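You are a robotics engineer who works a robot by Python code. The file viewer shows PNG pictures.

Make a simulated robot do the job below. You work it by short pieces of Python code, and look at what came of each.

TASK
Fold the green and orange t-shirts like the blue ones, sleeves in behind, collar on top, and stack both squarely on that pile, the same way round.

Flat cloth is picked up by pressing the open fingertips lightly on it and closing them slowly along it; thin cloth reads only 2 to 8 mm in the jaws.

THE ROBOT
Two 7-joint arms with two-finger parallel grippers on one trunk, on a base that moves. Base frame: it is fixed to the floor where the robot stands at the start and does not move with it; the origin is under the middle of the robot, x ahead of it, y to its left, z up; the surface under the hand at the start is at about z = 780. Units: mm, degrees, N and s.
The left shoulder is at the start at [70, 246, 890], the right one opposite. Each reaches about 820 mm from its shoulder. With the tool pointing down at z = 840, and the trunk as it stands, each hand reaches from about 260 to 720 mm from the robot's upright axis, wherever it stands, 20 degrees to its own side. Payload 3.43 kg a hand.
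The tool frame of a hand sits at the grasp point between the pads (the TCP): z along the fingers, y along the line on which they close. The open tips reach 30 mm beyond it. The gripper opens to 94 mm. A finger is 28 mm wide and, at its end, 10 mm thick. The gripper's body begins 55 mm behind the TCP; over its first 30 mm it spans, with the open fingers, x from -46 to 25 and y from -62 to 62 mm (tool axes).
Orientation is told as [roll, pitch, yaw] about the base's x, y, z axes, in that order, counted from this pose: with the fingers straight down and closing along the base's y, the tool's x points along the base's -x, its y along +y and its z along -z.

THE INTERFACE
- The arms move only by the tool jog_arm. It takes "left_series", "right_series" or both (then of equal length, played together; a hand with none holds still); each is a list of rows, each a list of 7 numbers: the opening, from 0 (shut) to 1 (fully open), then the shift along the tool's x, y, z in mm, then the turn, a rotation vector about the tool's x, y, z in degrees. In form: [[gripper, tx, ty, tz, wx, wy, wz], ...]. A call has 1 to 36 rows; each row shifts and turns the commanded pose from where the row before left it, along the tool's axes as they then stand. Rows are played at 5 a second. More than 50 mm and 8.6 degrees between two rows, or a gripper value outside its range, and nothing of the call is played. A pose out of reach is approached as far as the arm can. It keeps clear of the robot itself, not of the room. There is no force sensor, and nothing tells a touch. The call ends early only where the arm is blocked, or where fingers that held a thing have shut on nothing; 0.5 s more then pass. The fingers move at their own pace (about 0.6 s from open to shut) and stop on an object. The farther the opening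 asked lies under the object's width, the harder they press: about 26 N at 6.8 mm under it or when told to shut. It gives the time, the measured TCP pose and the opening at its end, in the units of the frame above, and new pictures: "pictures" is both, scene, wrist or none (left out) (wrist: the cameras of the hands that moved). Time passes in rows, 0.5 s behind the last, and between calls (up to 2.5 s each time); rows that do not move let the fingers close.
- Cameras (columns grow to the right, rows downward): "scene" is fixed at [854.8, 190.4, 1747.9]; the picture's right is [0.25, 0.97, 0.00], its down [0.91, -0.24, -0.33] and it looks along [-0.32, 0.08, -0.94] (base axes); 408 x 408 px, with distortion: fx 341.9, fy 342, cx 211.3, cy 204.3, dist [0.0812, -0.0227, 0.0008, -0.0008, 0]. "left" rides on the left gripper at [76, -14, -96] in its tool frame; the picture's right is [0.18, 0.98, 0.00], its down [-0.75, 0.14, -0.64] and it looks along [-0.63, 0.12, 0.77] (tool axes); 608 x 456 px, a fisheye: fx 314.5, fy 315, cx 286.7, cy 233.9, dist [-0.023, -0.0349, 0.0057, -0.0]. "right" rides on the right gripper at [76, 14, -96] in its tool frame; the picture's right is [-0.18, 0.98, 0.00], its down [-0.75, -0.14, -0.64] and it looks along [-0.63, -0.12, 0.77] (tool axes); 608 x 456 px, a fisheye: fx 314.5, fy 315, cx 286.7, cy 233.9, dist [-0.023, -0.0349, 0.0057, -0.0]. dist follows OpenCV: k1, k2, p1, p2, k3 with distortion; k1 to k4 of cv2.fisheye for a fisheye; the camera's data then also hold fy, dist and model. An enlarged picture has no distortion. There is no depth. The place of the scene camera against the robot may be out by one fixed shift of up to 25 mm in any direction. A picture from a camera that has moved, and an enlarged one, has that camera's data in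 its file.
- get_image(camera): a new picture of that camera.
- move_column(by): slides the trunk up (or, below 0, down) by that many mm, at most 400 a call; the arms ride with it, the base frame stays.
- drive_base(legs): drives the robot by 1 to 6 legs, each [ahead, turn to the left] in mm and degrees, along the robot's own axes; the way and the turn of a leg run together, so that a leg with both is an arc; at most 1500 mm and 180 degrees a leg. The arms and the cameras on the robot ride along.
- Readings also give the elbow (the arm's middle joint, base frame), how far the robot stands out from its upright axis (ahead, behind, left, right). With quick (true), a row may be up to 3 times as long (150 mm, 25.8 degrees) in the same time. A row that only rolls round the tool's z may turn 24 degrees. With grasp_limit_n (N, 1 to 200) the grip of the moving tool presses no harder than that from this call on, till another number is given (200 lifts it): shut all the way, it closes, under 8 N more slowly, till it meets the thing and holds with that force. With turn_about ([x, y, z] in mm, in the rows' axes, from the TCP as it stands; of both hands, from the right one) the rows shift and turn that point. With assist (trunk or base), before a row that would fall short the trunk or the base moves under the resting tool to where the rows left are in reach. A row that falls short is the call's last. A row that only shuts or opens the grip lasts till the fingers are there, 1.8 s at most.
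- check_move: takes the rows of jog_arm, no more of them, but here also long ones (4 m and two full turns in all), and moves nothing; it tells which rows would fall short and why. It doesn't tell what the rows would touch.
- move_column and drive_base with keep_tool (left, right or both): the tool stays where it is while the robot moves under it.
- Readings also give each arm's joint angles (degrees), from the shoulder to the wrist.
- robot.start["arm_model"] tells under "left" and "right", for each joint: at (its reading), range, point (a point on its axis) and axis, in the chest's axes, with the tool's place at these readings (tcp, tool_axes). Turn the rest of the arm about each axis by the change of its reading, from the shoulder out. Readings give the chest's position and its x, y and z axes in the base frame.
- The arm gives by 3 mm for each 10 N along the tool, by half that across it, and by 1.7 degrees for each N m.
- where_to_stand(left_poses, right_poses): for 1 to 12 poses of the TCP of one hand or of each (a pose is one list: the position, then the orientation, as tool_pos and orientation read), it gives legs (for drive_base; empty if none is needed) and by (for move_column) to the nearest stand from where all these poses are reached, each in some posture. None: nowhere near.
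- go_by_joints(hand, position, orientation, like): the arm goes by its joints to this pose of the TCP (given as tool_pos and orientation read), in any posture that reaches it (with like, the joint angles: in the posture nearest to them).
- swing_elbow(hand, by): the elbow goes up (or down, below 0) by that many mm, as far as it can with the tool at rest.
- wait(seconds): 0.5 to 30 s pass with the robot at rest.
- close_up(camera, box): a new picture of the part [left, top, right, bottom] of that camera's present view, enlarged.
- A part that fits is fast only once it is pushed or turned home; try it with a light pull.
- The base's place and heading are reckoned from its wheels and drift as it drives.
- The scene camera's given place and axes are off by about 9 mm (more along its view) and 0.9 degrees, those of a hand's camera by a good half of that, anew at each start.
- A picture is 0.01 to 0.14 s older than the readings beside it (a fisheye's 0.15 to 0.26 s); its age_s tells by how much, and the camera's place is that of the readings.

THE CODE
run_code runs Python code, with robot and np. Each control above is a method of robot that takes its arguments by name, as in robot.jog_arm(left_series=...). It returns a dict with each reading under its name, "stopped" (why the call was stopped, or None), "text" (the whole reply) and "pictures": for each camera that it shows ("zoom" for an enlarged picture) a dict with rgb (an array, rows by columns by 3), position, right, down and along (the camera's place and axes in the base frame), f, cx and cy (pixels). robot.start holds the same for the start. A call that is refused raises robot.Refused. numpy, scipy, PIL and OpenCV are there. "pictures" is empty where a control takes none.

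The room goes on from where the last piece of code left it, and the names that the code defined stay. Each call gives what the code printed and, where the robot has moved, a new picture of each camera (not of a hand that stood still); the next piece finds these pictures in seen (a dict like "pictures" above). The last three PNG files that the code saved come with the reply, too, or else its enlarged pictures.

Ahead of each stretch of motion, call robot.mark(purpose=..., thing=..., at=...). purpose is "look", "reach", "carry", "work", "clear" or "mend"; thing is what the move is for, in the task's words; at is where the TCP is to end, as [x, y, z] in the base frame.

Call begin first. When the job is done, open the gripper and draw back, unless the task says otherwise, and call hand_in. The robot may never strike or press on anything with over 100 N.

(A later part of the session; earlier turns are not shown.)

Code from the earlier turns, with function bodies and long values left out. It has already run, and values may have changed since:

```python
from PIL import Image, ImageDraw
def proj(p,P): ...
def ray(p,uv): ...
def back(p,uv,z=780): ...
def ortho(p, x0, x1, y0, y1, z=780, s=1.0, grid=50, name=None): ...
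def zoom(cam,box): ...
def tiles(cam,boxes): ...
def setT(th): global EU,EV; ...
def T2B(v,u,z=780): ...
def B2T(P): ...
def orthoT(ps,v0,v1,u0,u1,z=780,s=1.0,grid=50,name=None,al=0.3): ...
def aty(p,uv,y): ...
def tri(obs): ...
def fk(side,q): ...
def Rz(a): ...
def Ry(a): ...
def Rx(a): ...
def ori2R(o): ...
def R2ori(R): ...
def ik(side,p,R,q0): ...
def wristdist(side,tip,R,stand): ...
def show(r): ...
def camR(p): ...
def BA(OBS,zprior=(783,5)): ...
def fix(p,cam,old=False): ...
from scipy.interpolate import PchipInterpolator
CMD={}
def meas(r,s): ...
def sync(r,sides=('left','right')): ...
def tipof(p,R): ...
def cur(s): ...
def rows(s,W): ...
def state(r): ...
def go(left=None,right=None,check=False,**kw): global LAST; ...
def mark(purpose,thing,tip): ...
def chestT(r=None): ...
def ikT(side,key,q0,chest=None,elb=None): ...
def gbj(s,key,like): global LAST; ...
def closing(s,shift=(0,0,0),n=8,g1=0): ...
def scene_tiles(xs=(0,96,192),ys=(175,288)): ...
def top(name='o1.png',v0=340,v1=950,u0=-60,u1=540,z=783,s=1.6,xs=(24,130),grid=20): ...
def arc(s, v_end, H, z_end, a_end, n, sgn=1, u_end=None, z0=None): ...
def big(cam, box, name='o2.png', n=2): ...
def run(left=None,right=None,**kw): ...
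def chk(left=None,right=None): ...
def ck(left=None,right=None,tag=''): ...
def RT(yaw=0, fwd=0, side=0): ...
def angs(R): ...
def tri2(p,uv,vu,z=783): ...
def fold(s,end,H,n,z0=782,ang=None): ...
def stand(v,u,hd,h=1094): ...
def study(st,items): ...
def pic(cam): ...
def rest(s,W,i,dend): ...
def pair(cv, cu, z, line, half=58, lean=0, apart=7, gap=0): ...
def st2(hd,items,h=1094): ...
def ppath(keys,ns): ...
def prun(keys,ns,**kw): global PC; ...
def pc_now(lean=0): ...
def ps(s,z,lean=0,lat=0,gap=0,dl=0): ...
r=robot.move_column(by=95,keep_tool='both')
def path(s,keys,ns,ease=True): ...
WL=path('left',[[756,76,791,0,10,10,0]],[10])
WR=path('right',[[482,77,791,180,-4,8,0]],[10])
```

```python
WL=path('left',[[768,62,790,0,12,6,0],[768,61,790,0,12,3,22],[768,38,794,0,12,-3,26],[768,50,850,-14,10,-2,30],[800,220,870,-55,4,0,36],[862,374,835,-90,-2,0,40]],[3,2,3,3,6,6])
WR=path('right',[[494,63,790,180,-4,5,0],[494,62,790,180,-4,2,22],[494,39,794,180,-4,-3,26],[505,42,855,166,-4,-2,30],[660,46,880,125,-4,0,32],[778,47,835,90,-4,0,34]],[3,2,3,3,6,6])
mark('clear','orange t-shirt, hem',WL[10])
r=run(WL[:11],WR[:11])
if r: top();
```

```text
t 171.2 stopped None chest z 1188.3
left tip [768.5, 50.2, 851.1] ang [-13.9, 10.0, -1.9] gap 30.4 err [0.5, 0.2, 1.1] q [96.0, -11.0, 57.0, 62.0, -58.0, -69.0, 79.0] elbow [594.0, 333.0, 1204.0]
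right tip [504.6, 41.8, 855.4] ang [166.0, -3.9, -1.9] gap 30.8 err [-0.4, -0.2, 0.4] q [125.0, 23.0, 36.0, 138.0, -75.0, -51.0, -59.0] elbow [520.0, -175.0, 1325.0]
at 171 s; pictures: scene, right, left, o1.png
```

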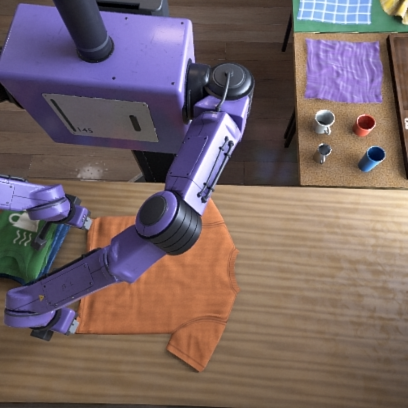

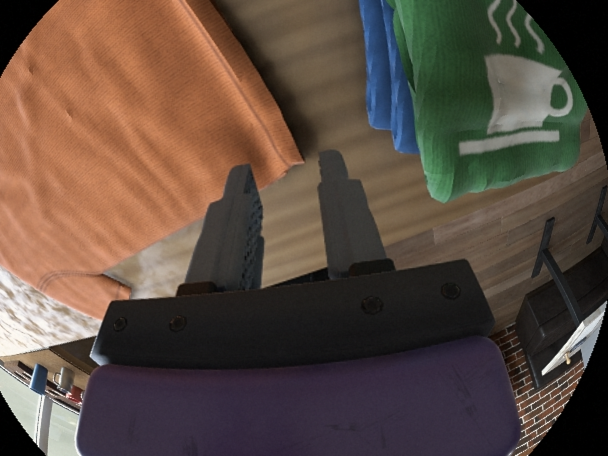

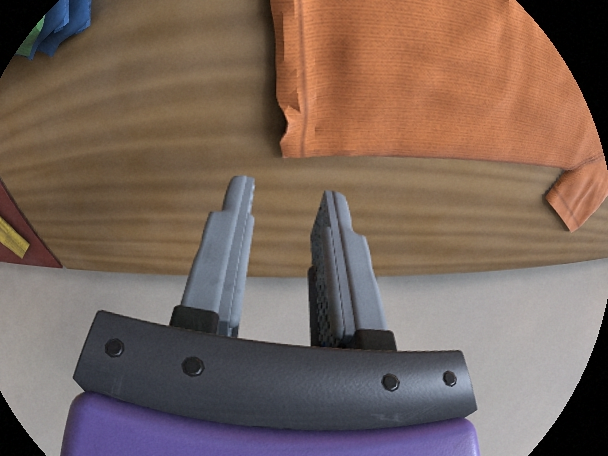

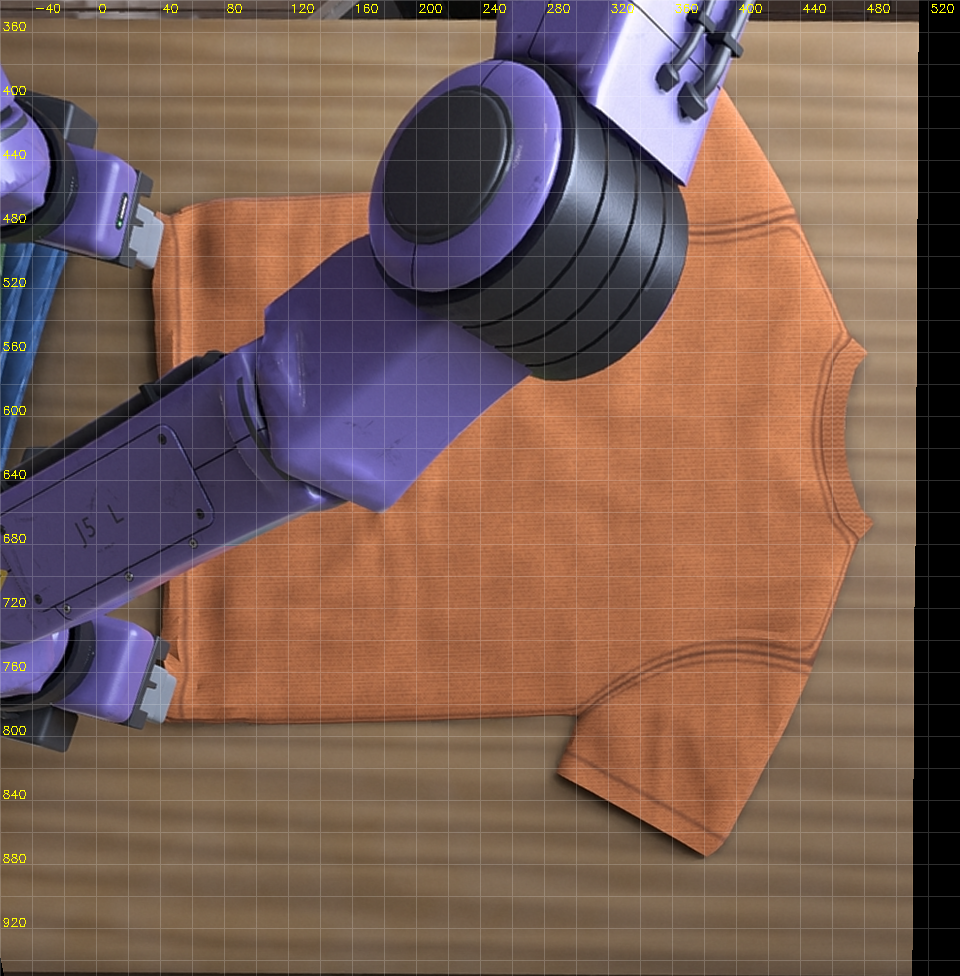

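```python
WL=path('left',[[800,220,875,-50,5,0,36],[857,376,835,-88,-2,0,40]],[7,7])
WR=path('right',[[640,50,880,128,-4,0,32],[776,58,835,91,-4,0,34]],[7,7])
mark('reach','orange t-shirt, far sleeve and hem corner',WL[-1])
if run(WL,WR):
    l=pic('left'); r_=pic('right')
    Image.fromarray(np.hstack([orthoT([r_],700,920,-20,160,z=783,s=3,grid=20),orthoT([l],700,920,280,460,z=783,s=3,grid=20)])).save('o1.png')
    top('o2.png');
```

```text
t 174.7 stopped None chest z 1189.2
left tip [856.0, 376.2, 835.7] ang [-88.0, -1.9, -0.2] gap 40.4 err [-1.0, 0.2, 0.7] q [88.0, 30.0, 68.0, 64.0, -56.0, -84.0, -29.0] elbow [590.0, 535.0, 1170.0]
right tip [775.4, 57.4, 836.1] ang [91.0, -4.0, 0.0] gap 33.8 err [-0.6, -0.6, 1.1] q [107.0, 8.0, 37.0, 74.0, -31.0, -63.0, -35.0] elbow [570.0, -101.0, 1253.0]
at 175 s; pictures: scene, right, left, o1.png, o2.png
```

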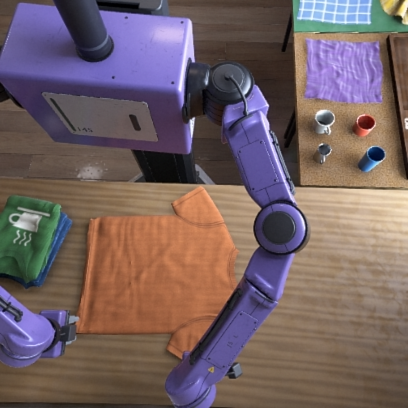

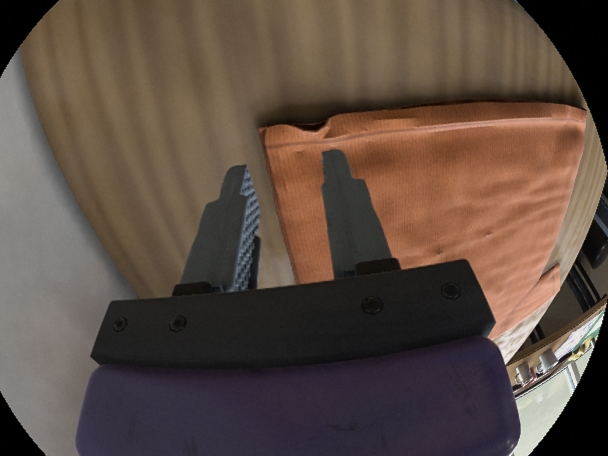

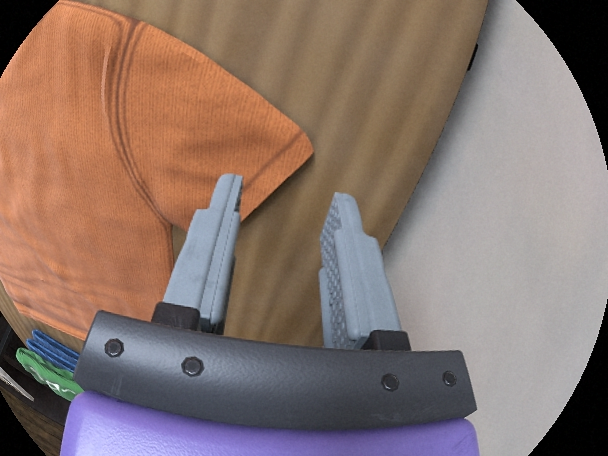

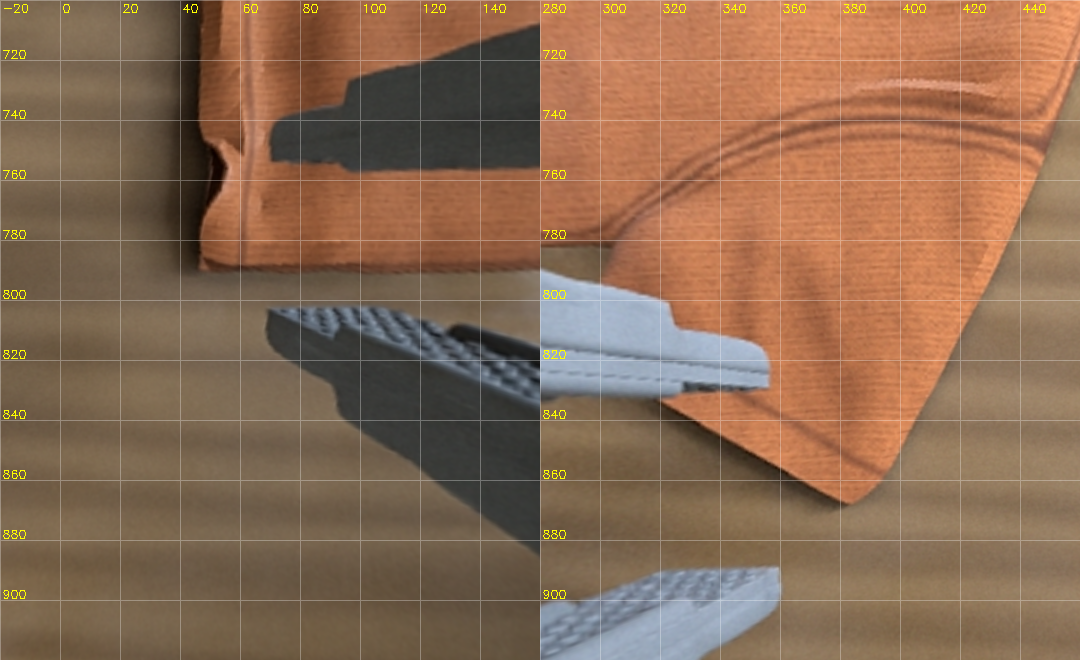

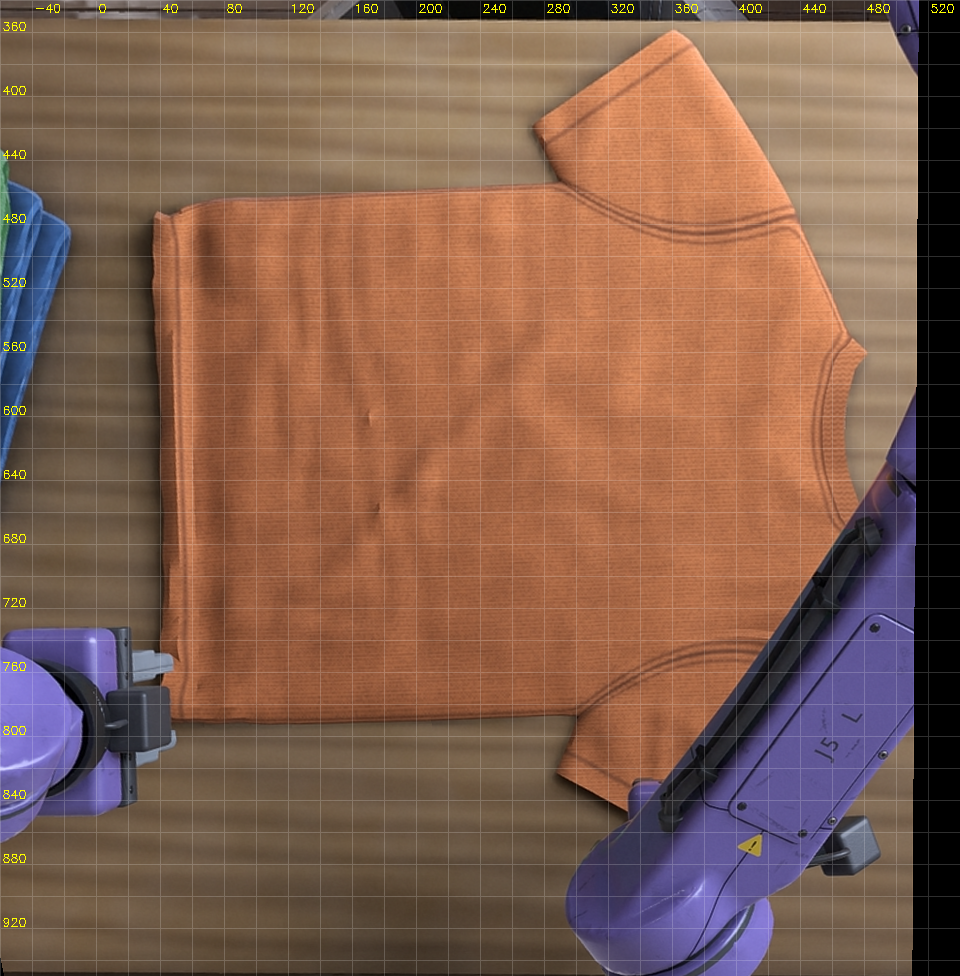

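```python
kL=[852,380,778.3,-88,-3,0,40]; kR=[776,65,778.3,91,-4,0,34]
if run(path('left',[kL],[5]),path('right',[kR],[5])):
    mark('work','orange t-shirt, pinch far side',kL)
    go(closing('left',(-17.5,-0.5,0),7),closing('right',(-14.5,0,0),7))
    Za=fix(zoom('left',[200,100,380,280]),'left'); Zb=fix(zoom('right',[200,70,380,250]),'right')
    for tl in (25,18,12):
        FL=fold('left',[568,371,799,-88,tl,0],120,16); FR=fold('right',[662,62,797,91,33,0],41,16); ck(FL,FR,tag=tl)
```

```text
t 176.2 stopped None chest z 1189.4
left tip [850.8, 380.1, 780.0] ang [-87.9, -3.0, -0.2] gap 40.2 err [-1.2, 0.1, 1.7] q [82.0, 27.0, 67.0, 57.0, -56.0, -78.0, -34.0] elbow [593.0, 520.0, 1142.0]
right tip [776.1, 65.0, 781.9] ang [91.0, -3.7, -0.1] gap 33.5 err [0.1, 0.0, 3.6] q [100.0, 4.0, 35.0, 68.0, -33.0, -59.0, -37.0] elbow [579.0, -84.0, 1213.0]
t 178.0 stopped None chest z 1188.2
left tip [834.7, 379.8, 780.7] ang [-88.0, -2.8, -0.1] gap 3.4 err [0.2, 0.3, 2.4] q [83.0, 31.0, 67.0, 64.0, -59.0, -78.0, -30.0] elbow [587.0, 537.0, 1146.0]
right tip [762.7, 65.5, 782.4] ang [91.0, -3.5, -0.2] gap 4.0 err [1.2, 0.5, 4.1] q [102.0, 4.0, 34.0, 73.0, -34.0, -56.0, -36.0] elbow [577.0, -86.0, 1224.0]
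25 left hand would fall short: row 12, 13, 14 (row 12: joint 4 at its end (1 is at the shoulder); short by 23.0 mm and 2.0 degrees; the last pose is in reach with the trunk moved by 50.0 mm; with assist the robot looks for a place from which the rows are in reach
18 left hand would fall short: row 13, 14 (row 13: joint 4 at its end (1 is at the shoulder); short by 23.0 mm and 1.0 degrees; another posture of the arm reaches the last pose; with assist the robot looks for a place from which the rows are in reach)
12 every row is in reach
at 178 s; pictures: scene, right, left, 456_zoom.png, 457_zoom.png
```

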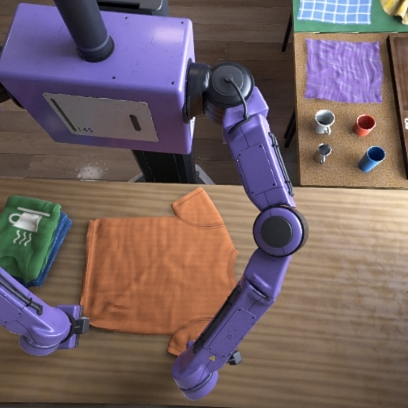

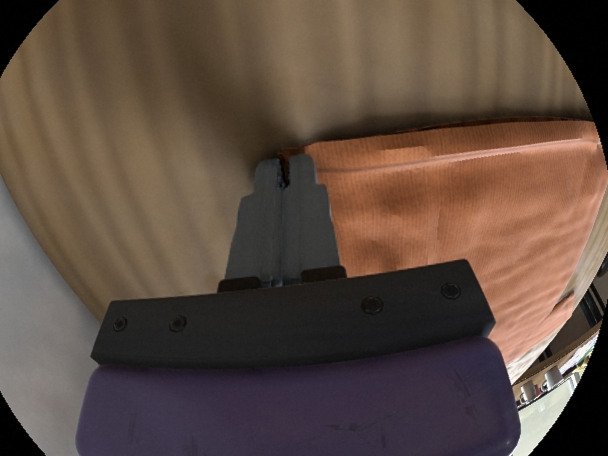

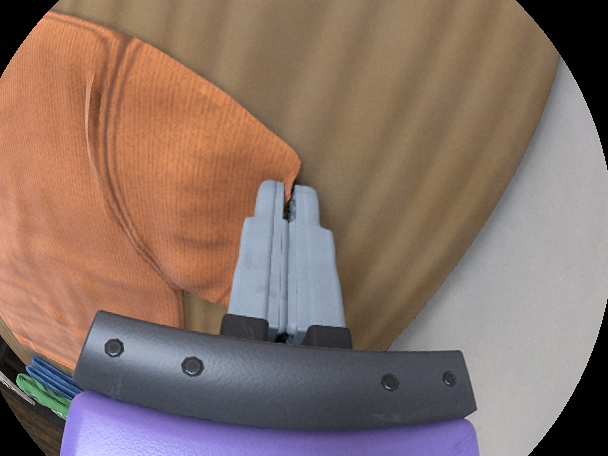

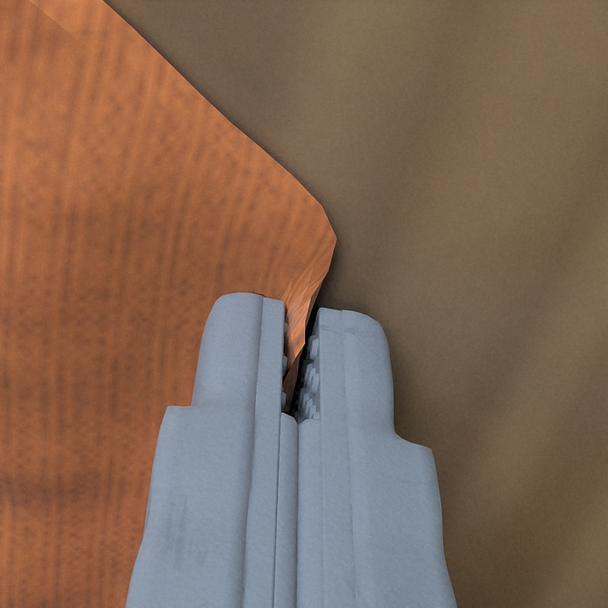

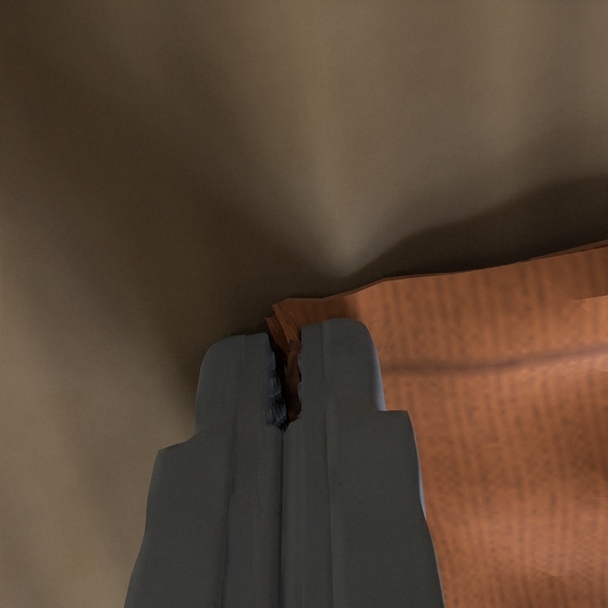

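```python
mark('work','orange t-shirt, fold far side in',FL[-1])
run(FL[:14],FR[:14]); top();
```

```text
t 181.7 stopped None chest z 1188.6
left tip [577.7, 371.2, 844.1] ang [-88.1, 11.8, 0.1] gap 3.4 err [-0.5, -0.2, 1.3] q [100.0, 66.0, 50.0, 144.0, -104.0, -81.0, 24.0] elbow [478.0, 674.0, 1193.0]
right tip [664.9, 62.4, 811.9] ang [91.2, 32.8, -0.2] gap 3.5 err [-0.8, 0.3, 1.1] q [118.0, 2.0, 27.0, 125.0, -130.0, -54.0, 68.0] elbow [557.0, -77.0, 1302.0]
at 182 s; pictures: scene, right, left, o1.png
```

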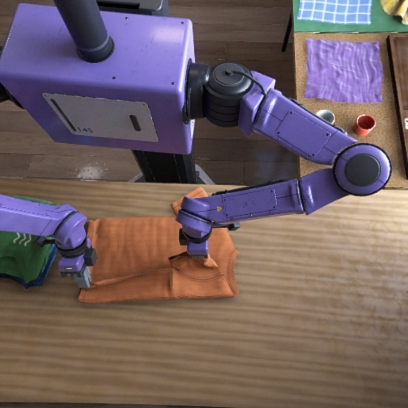

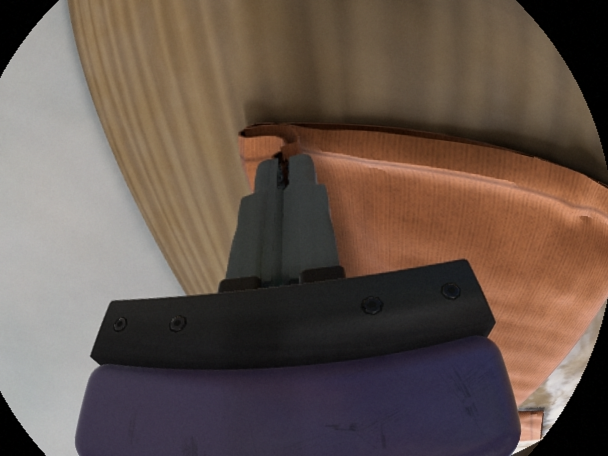

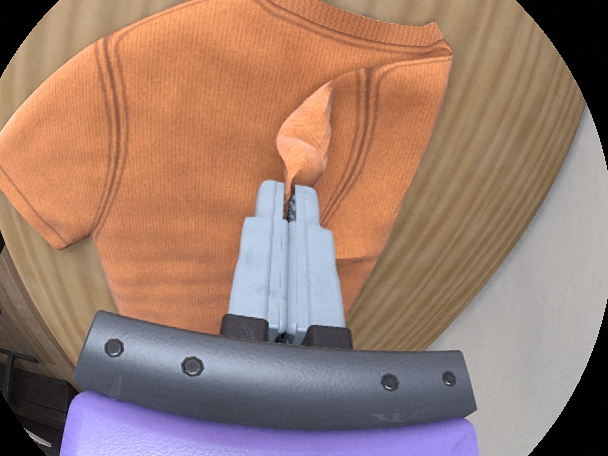

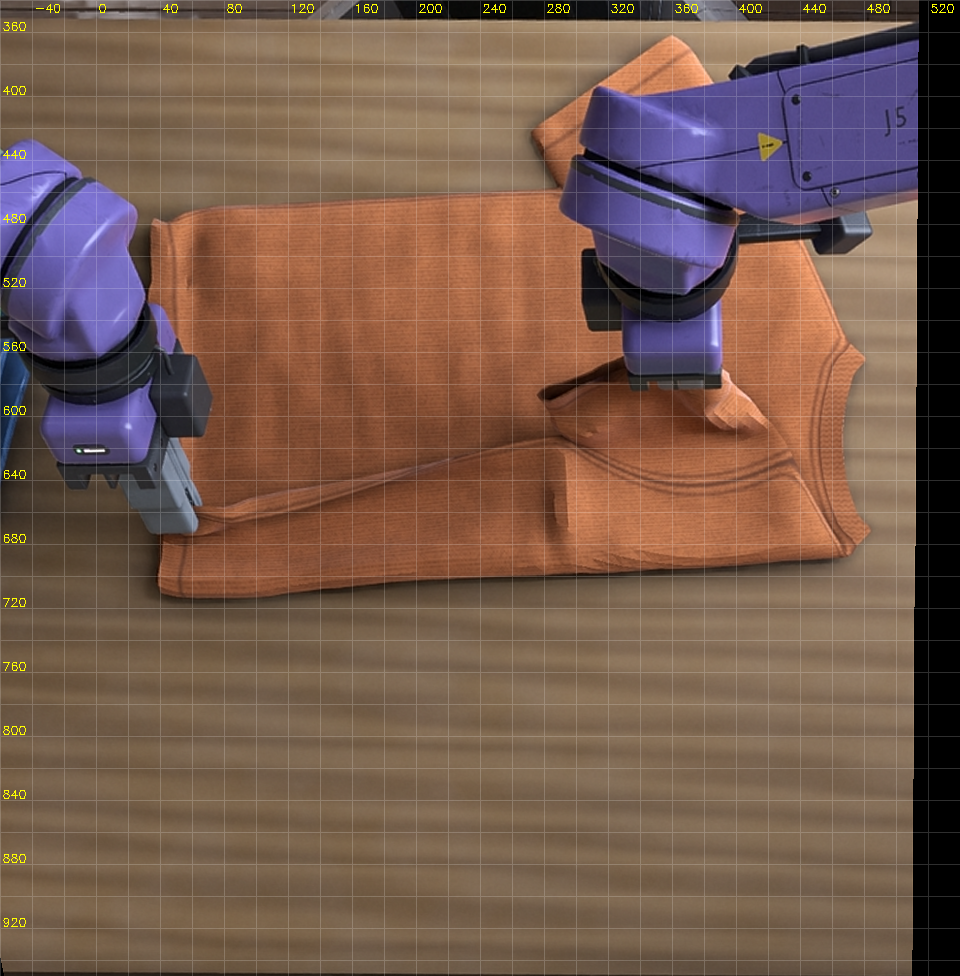

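```python
WL=path('left',[[625,368,885,-88,8,0,0],[698,366,900,-88,2,0,0]],[3,4])
mark('mend','orange t-shirt, far fold line',WL[-1])
run(WL,None); top();
```

```text
t 183.8 stopped None chest z 1189.3
left tip [698.1, 366.2, 900.5] ang [-88.2, 2.1, -0.0] gap 3.4 err [0.1, 0.2, 0.5] q [105.0, 54.0, 62.0, 116.0, -67.0, -84.0, 0.0] elbow [521.0, 637.0, 1225.0]
right tip [665.1, 62.2, 811.8] ang [91.2, 32.7, -0.2] gap 3.5 err [-0.7, 0.1, 0.9] q [118.0, 2.0, 27.0, 125.0, -130.0, -54.0, 68.0] elbow [557.0, -77.0, 1302.0]
at 184 s; pictures: scene, left, o1.png
```

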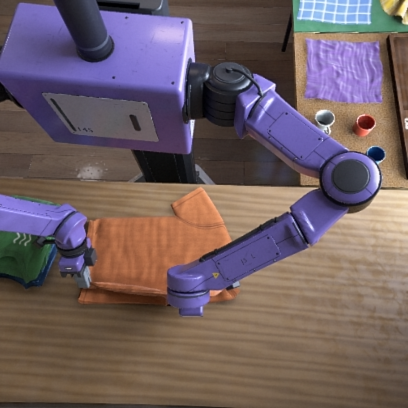

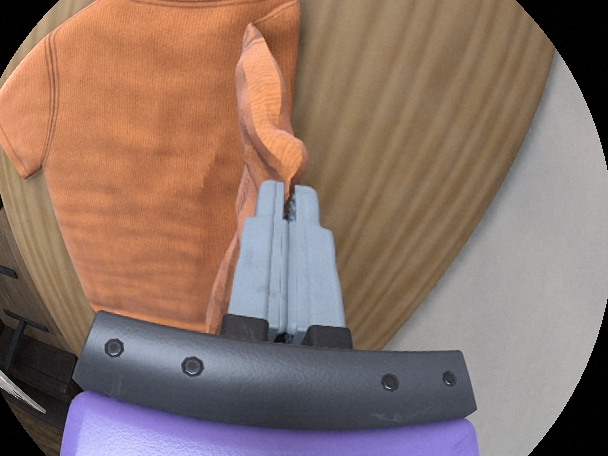

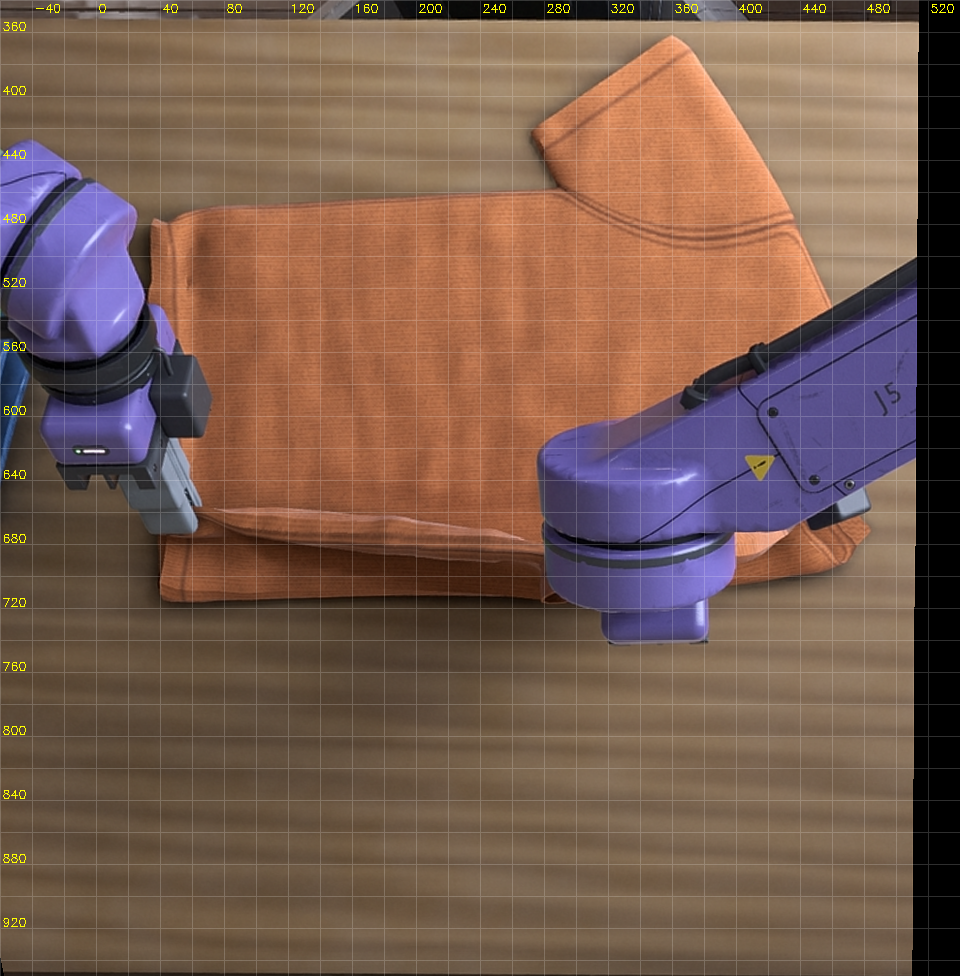

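```python
WL=path('left',[[645,364,882,-88,10,0,0],[605,362,838,-88,18,0,0],[592,361,799,-88,20,0,0]],[3,3,3])
WR=path('right',[[662,62,797,91,33,0,0]],[9])
mark('work','orange t-shirt, fold far side in',WL[-1])
run(WL,WR); top();
```

```text
t 186.2 stopped None chest z 1188.1
left tip [592.0, 361.4, 799.5] ang [-88.2, 19.9, -0.1] gap 3.4 err [0.0, 0.4, 0.5] q [90.0, 59.0, 47.0, 139.0, -124.0, -78.0, 35.0] elbow [503.0, 655.0, 1169.0]
right tip [662.0, 61.7, 798.0] ang [91.2, 32.7, -0.2] gap 3.5 err [-0.0, -0.3, 1.0] q [115.0, 2.0, 27.0, 124.0, -131.0, -55.0, 70.0] elbow [562.0, -77.0, 1288.0]
at 186 s; pictures: scene, right, left, o1.png
```

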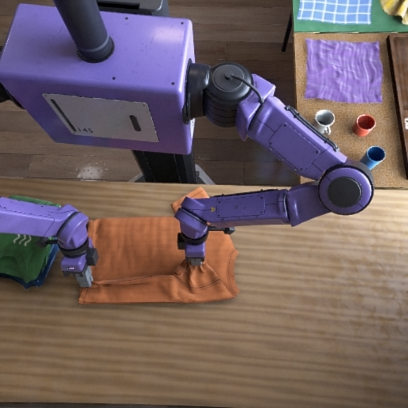

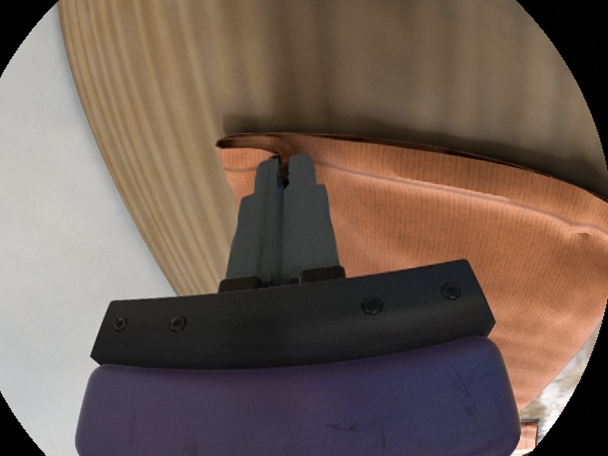

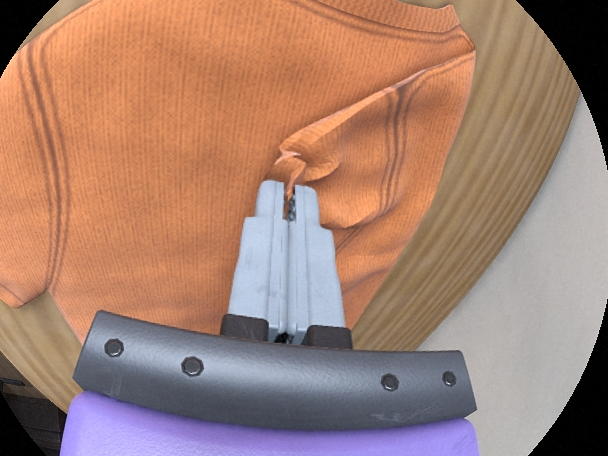

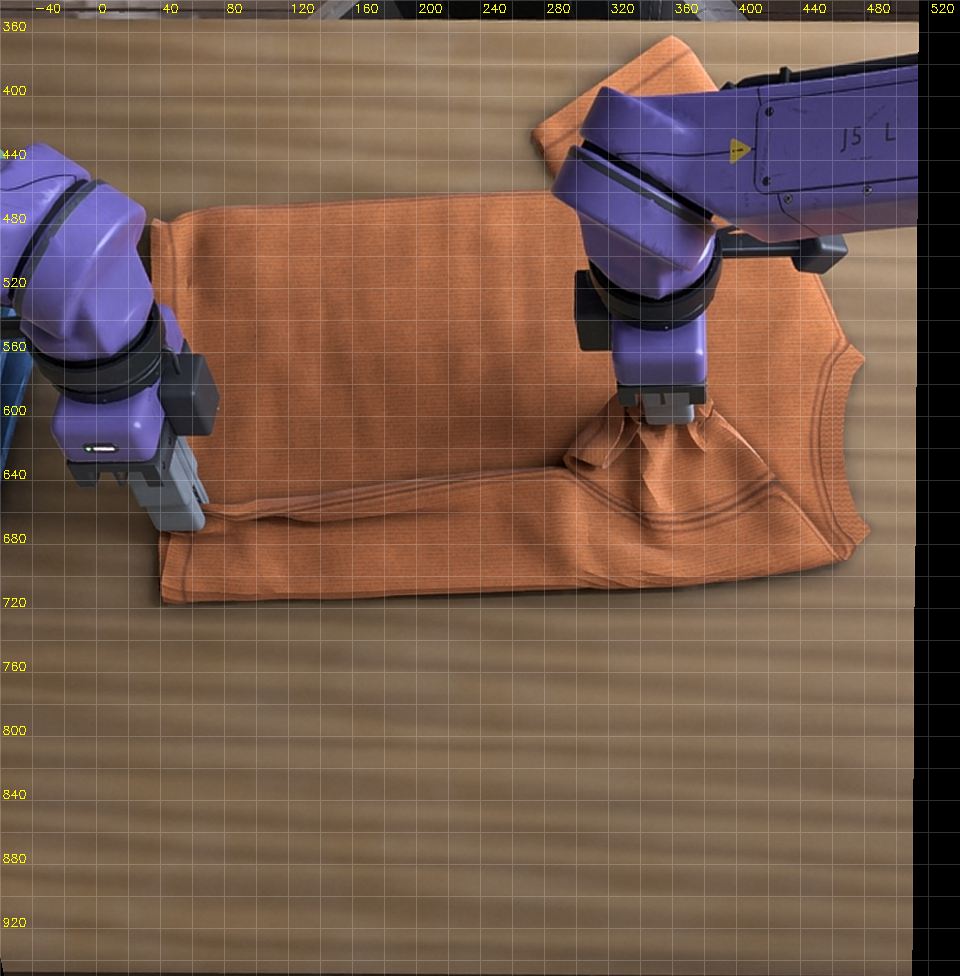

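```python
mark('reach','orange t-shirt, near sleeve and hem corner',[373,360,835])
run(path('left',[[591,361,802,-88,20,0,20]],[2]),path('right',[[661,62,803,91,31,0,20]],[2]))
r=robot.drive_base(legs=[[-135,0]]); LAST=r; sync(r); state(r); print(r['robot x, y, heading'],chestT()[0]); top();
```

```text
t 187.3 stopped None chest z 1188.1
left tip [590.8, 361.6, 802.6] ang [-88.2, 19.9, -0.1] gap 20.4 err [-0.2, 0.6, 0.6] q [91.0, 59.0, 47.0, 140.0, -124.0, -78.0, 35.0] elbow [502.0, 656.0, 1171.0]
right tip [660.5, 61.8, 804.2] ang [91.1, 31.0, 0.2] gap 20.5 err [-0.5, -0.2, 1.2] q [117.0, 2.0, 27.0, 124.0, -130.0, -52.0, 67.0] elbow [558.0, -79.0, 1298.0]
t 188.7 stopped None chest z 1188.1
left tip [461.1, 370.1, 801.4] ang [-88.0, 19.7, -0.0] gap 20.4 err [0.0, 0.0, 0.0] q [91.0, 59.0, 47.0, 140.0, -124.0, -78.0, 35.0] elbow [368.0, 664.0, 1171.0]
right tip [531.6, 70.5, 802.7] ang [91.1, 30.9, 0.2] gap 20.5 err [0.0, 0.0, 0.0] q [117.0, 2.0, 27.0, 124.0, -130.0, -52.0, 67.0] elbow [427.0, -70.0, 1298.0]
[152.2, 157.8, -19.6] [ 106.41955731  195.19471771 1188.1       ]
at 189 s; pictures: scene, right, left, o1.png
```

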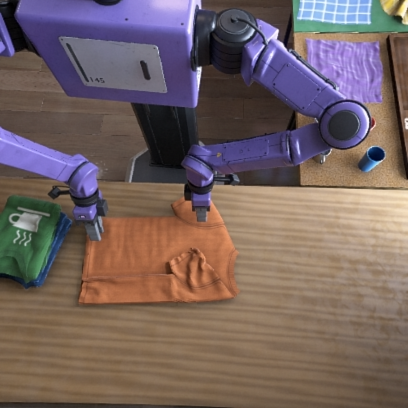

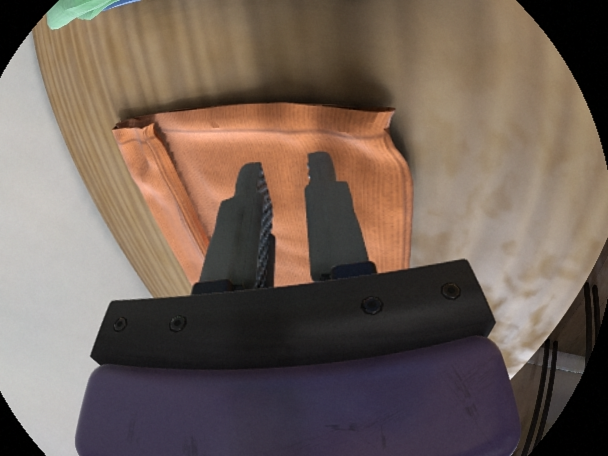

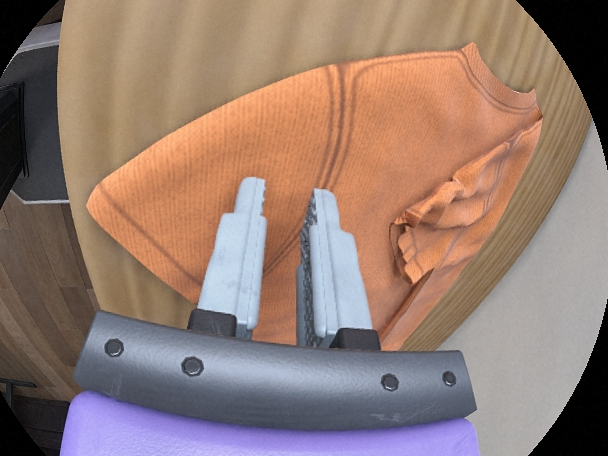

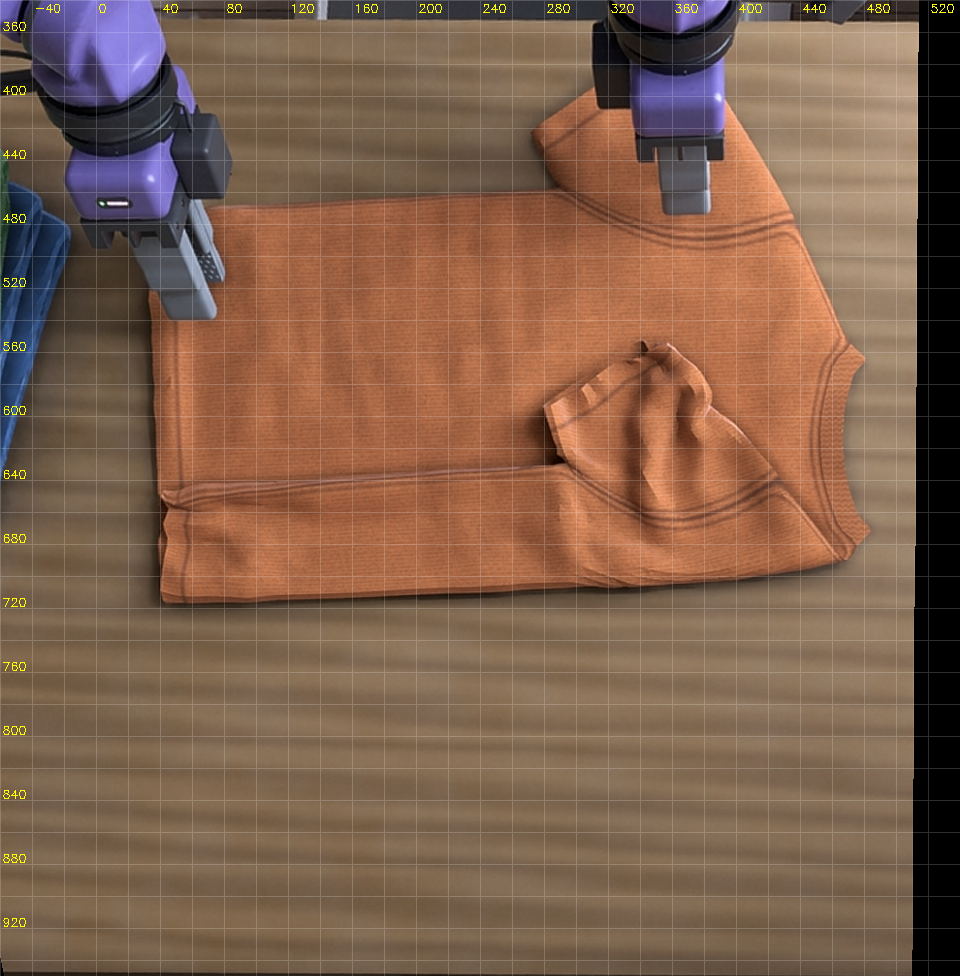

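```python
l=pic('left'); r_=pic('right')
Image.fromarray(np.hstack([orthoT([r_],420,740,0,180,z=783,s=3,grid=20),orthoT([l],320,640,280,500,z=783,s=3,grid=20)])).save('o1.png')
print(B2T(back(l,[(63,20),(57,100),(70,215)],779.5)).round(1))
```

```text
[[355.6 450.4 779.5]
 [354.8 414.3 779.5]
 [353.6 353.3 779.5]]
at 189 s; pictures: o1.png
```

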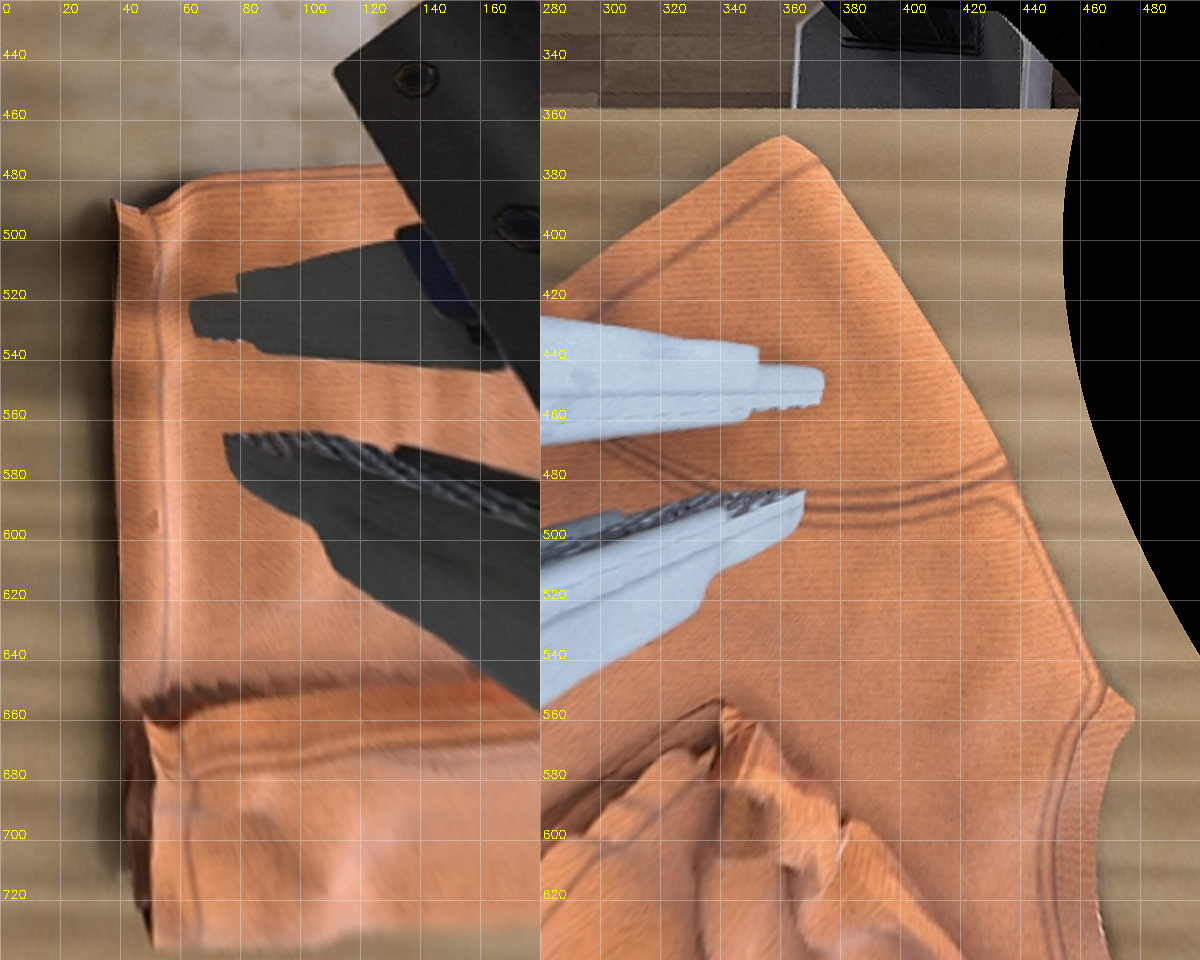

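```python
kL=[382,357,778.6,-88,3,0,39]; kR=[491,60,778.5,92,4,0,34]
WL=path('left',[[415,363,812,-88,10,0,34],[383,357,800,-88,3,0,39],kL],[3,3,3]); WR=path('right',[[508,65,814,92,16,0,30],[492,60,800,92,5,0,34],kR],[3,3,3])
mark('reach','orange t-shirt, near sleeve and hem corner',kL)
if run(WL,WR):
    Za=fix(zoom('left',[160,80,400,300]),'left'); Zb=fix(zoom('right',[180,60,400,280]),'right')
```

```text
t 191.0 stopped None chest z 1188.2
left tip [379.1, 356.6, 781.6] ang [-88.0, 3.3, 0.2] gap 38.0 err [-2.9, -0.4, 3.0] q [88.0, 55.0, 47.0, 140.0, -109.0, -77.0, 33.0] elbow [385.0, 650.0, 1163.0]
right tip [488.4, 60.3, 782.1] ang [92.3, 4.3, 0.1] gap 34.2 err [-2.6, 0.3, 3.6] q [122.0, -3.0, 21.0, 116.0, -75.0, -20.0, 2.0] elbow [419.0, -44.0, 1316.0]
at 191 s; pictures: scene, right, left, 495_zoom.png, 496_zoom.png
```

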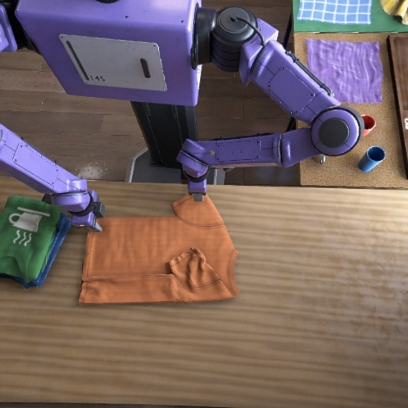

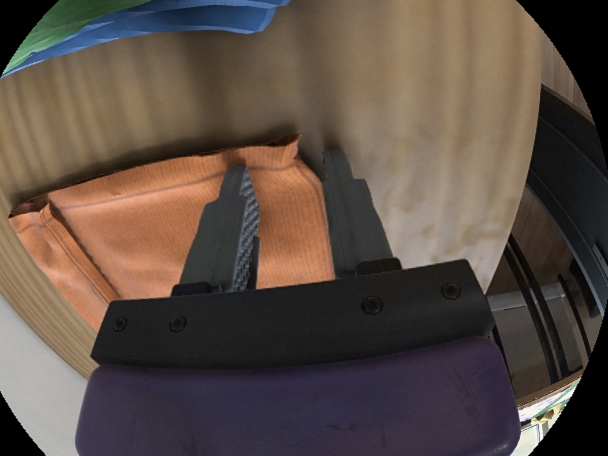

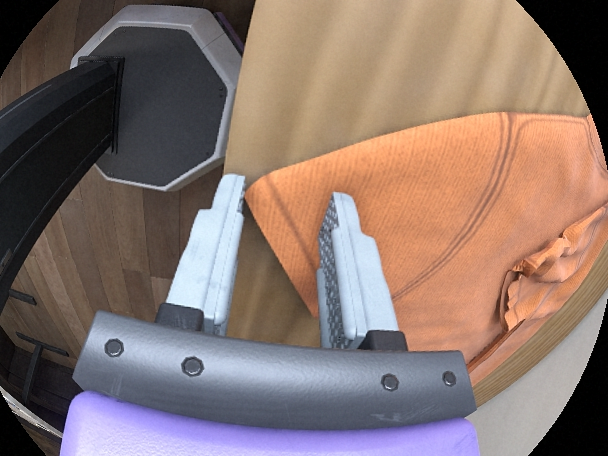

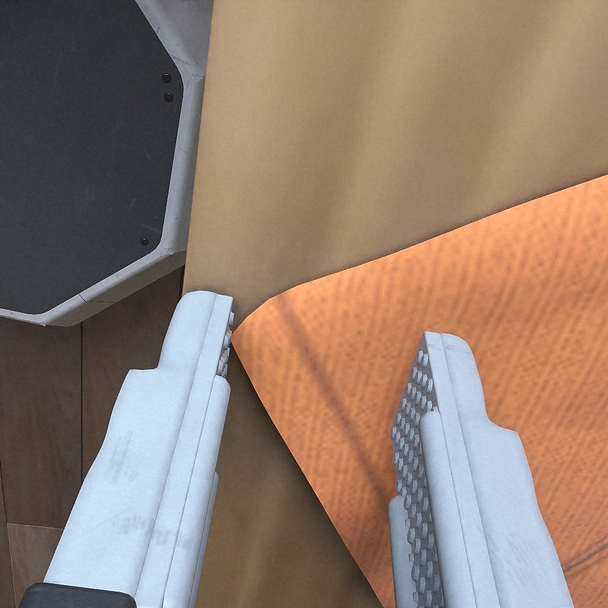

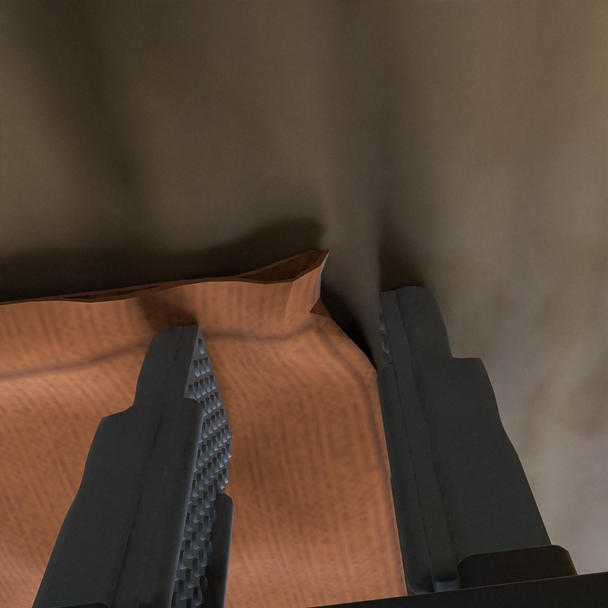

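```python
for s_ in ('left','right'): CMD[s_]=(CMD[s_][0]+[-2.7,0,0],CMD[s_][1])
mark('work','orange t-shirt, fold near side in',[656,360,808])
r=go(closing('left',(17,0.5,0),7),closing('right',(14.5,0,0),7))
if min(r['left_finger_gap'],r['right_finger_gap'])>2.3:
    FL=fold('left',[657,360,808,-88,-24,0],108,16); FR=fold('right',[611,63,798,92,-33,0],43,16)
    if ck(FL,FR): run(FL[:14],FR[:14]); top();
```

```text
t 192.7 stopped None chest z 1187.8
left tip [394.5, 357.0, 781.2] ang [-88.2, 3.1, 0.1] gap 5.0 err [-1.8, -0.5, 2.6] q [90.0, 55.0, 48.0, 138.0, -107.0, -75.0, 30.0] elbow [386.0, 649.0, 1166.0]
right tip [502.4, 59.9, 782.2] ang [91.9, 4.4, 0.0] gap 5.2 err [-0.4, -0.1, 3.7] q [120.0, -1.0, 22.0, 113.0, -72.0, -23.0, -2.0] elbow [422.0, -57.0, 1310.0]
 every row is in reach
t 196.1 stopped None chest z 1188.1
left tip [646.3, 359.4, 847.6] ang [-88.1, -23.7, 0.0] gap 4.8 err [-0.8, -0.5, 1.6] q [89.0, 25.0, 64.0, 60.0, -30.0, -105.0, -22.0] elbow [466.0, 519.0, 1172.0]
right tip [607.4, 63.2, 814.6] ang [91.8, -32.5, -0.1] gap 2.8 err [0.5, 0.3, 2.1] q [87.0, -1.0, 42.0, 38.0, -2.0, -109.0, -34.0] elbow [446.0, -47.0, 1150.0]
at 196 s; pictures: scene, right, left, o1.png
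```

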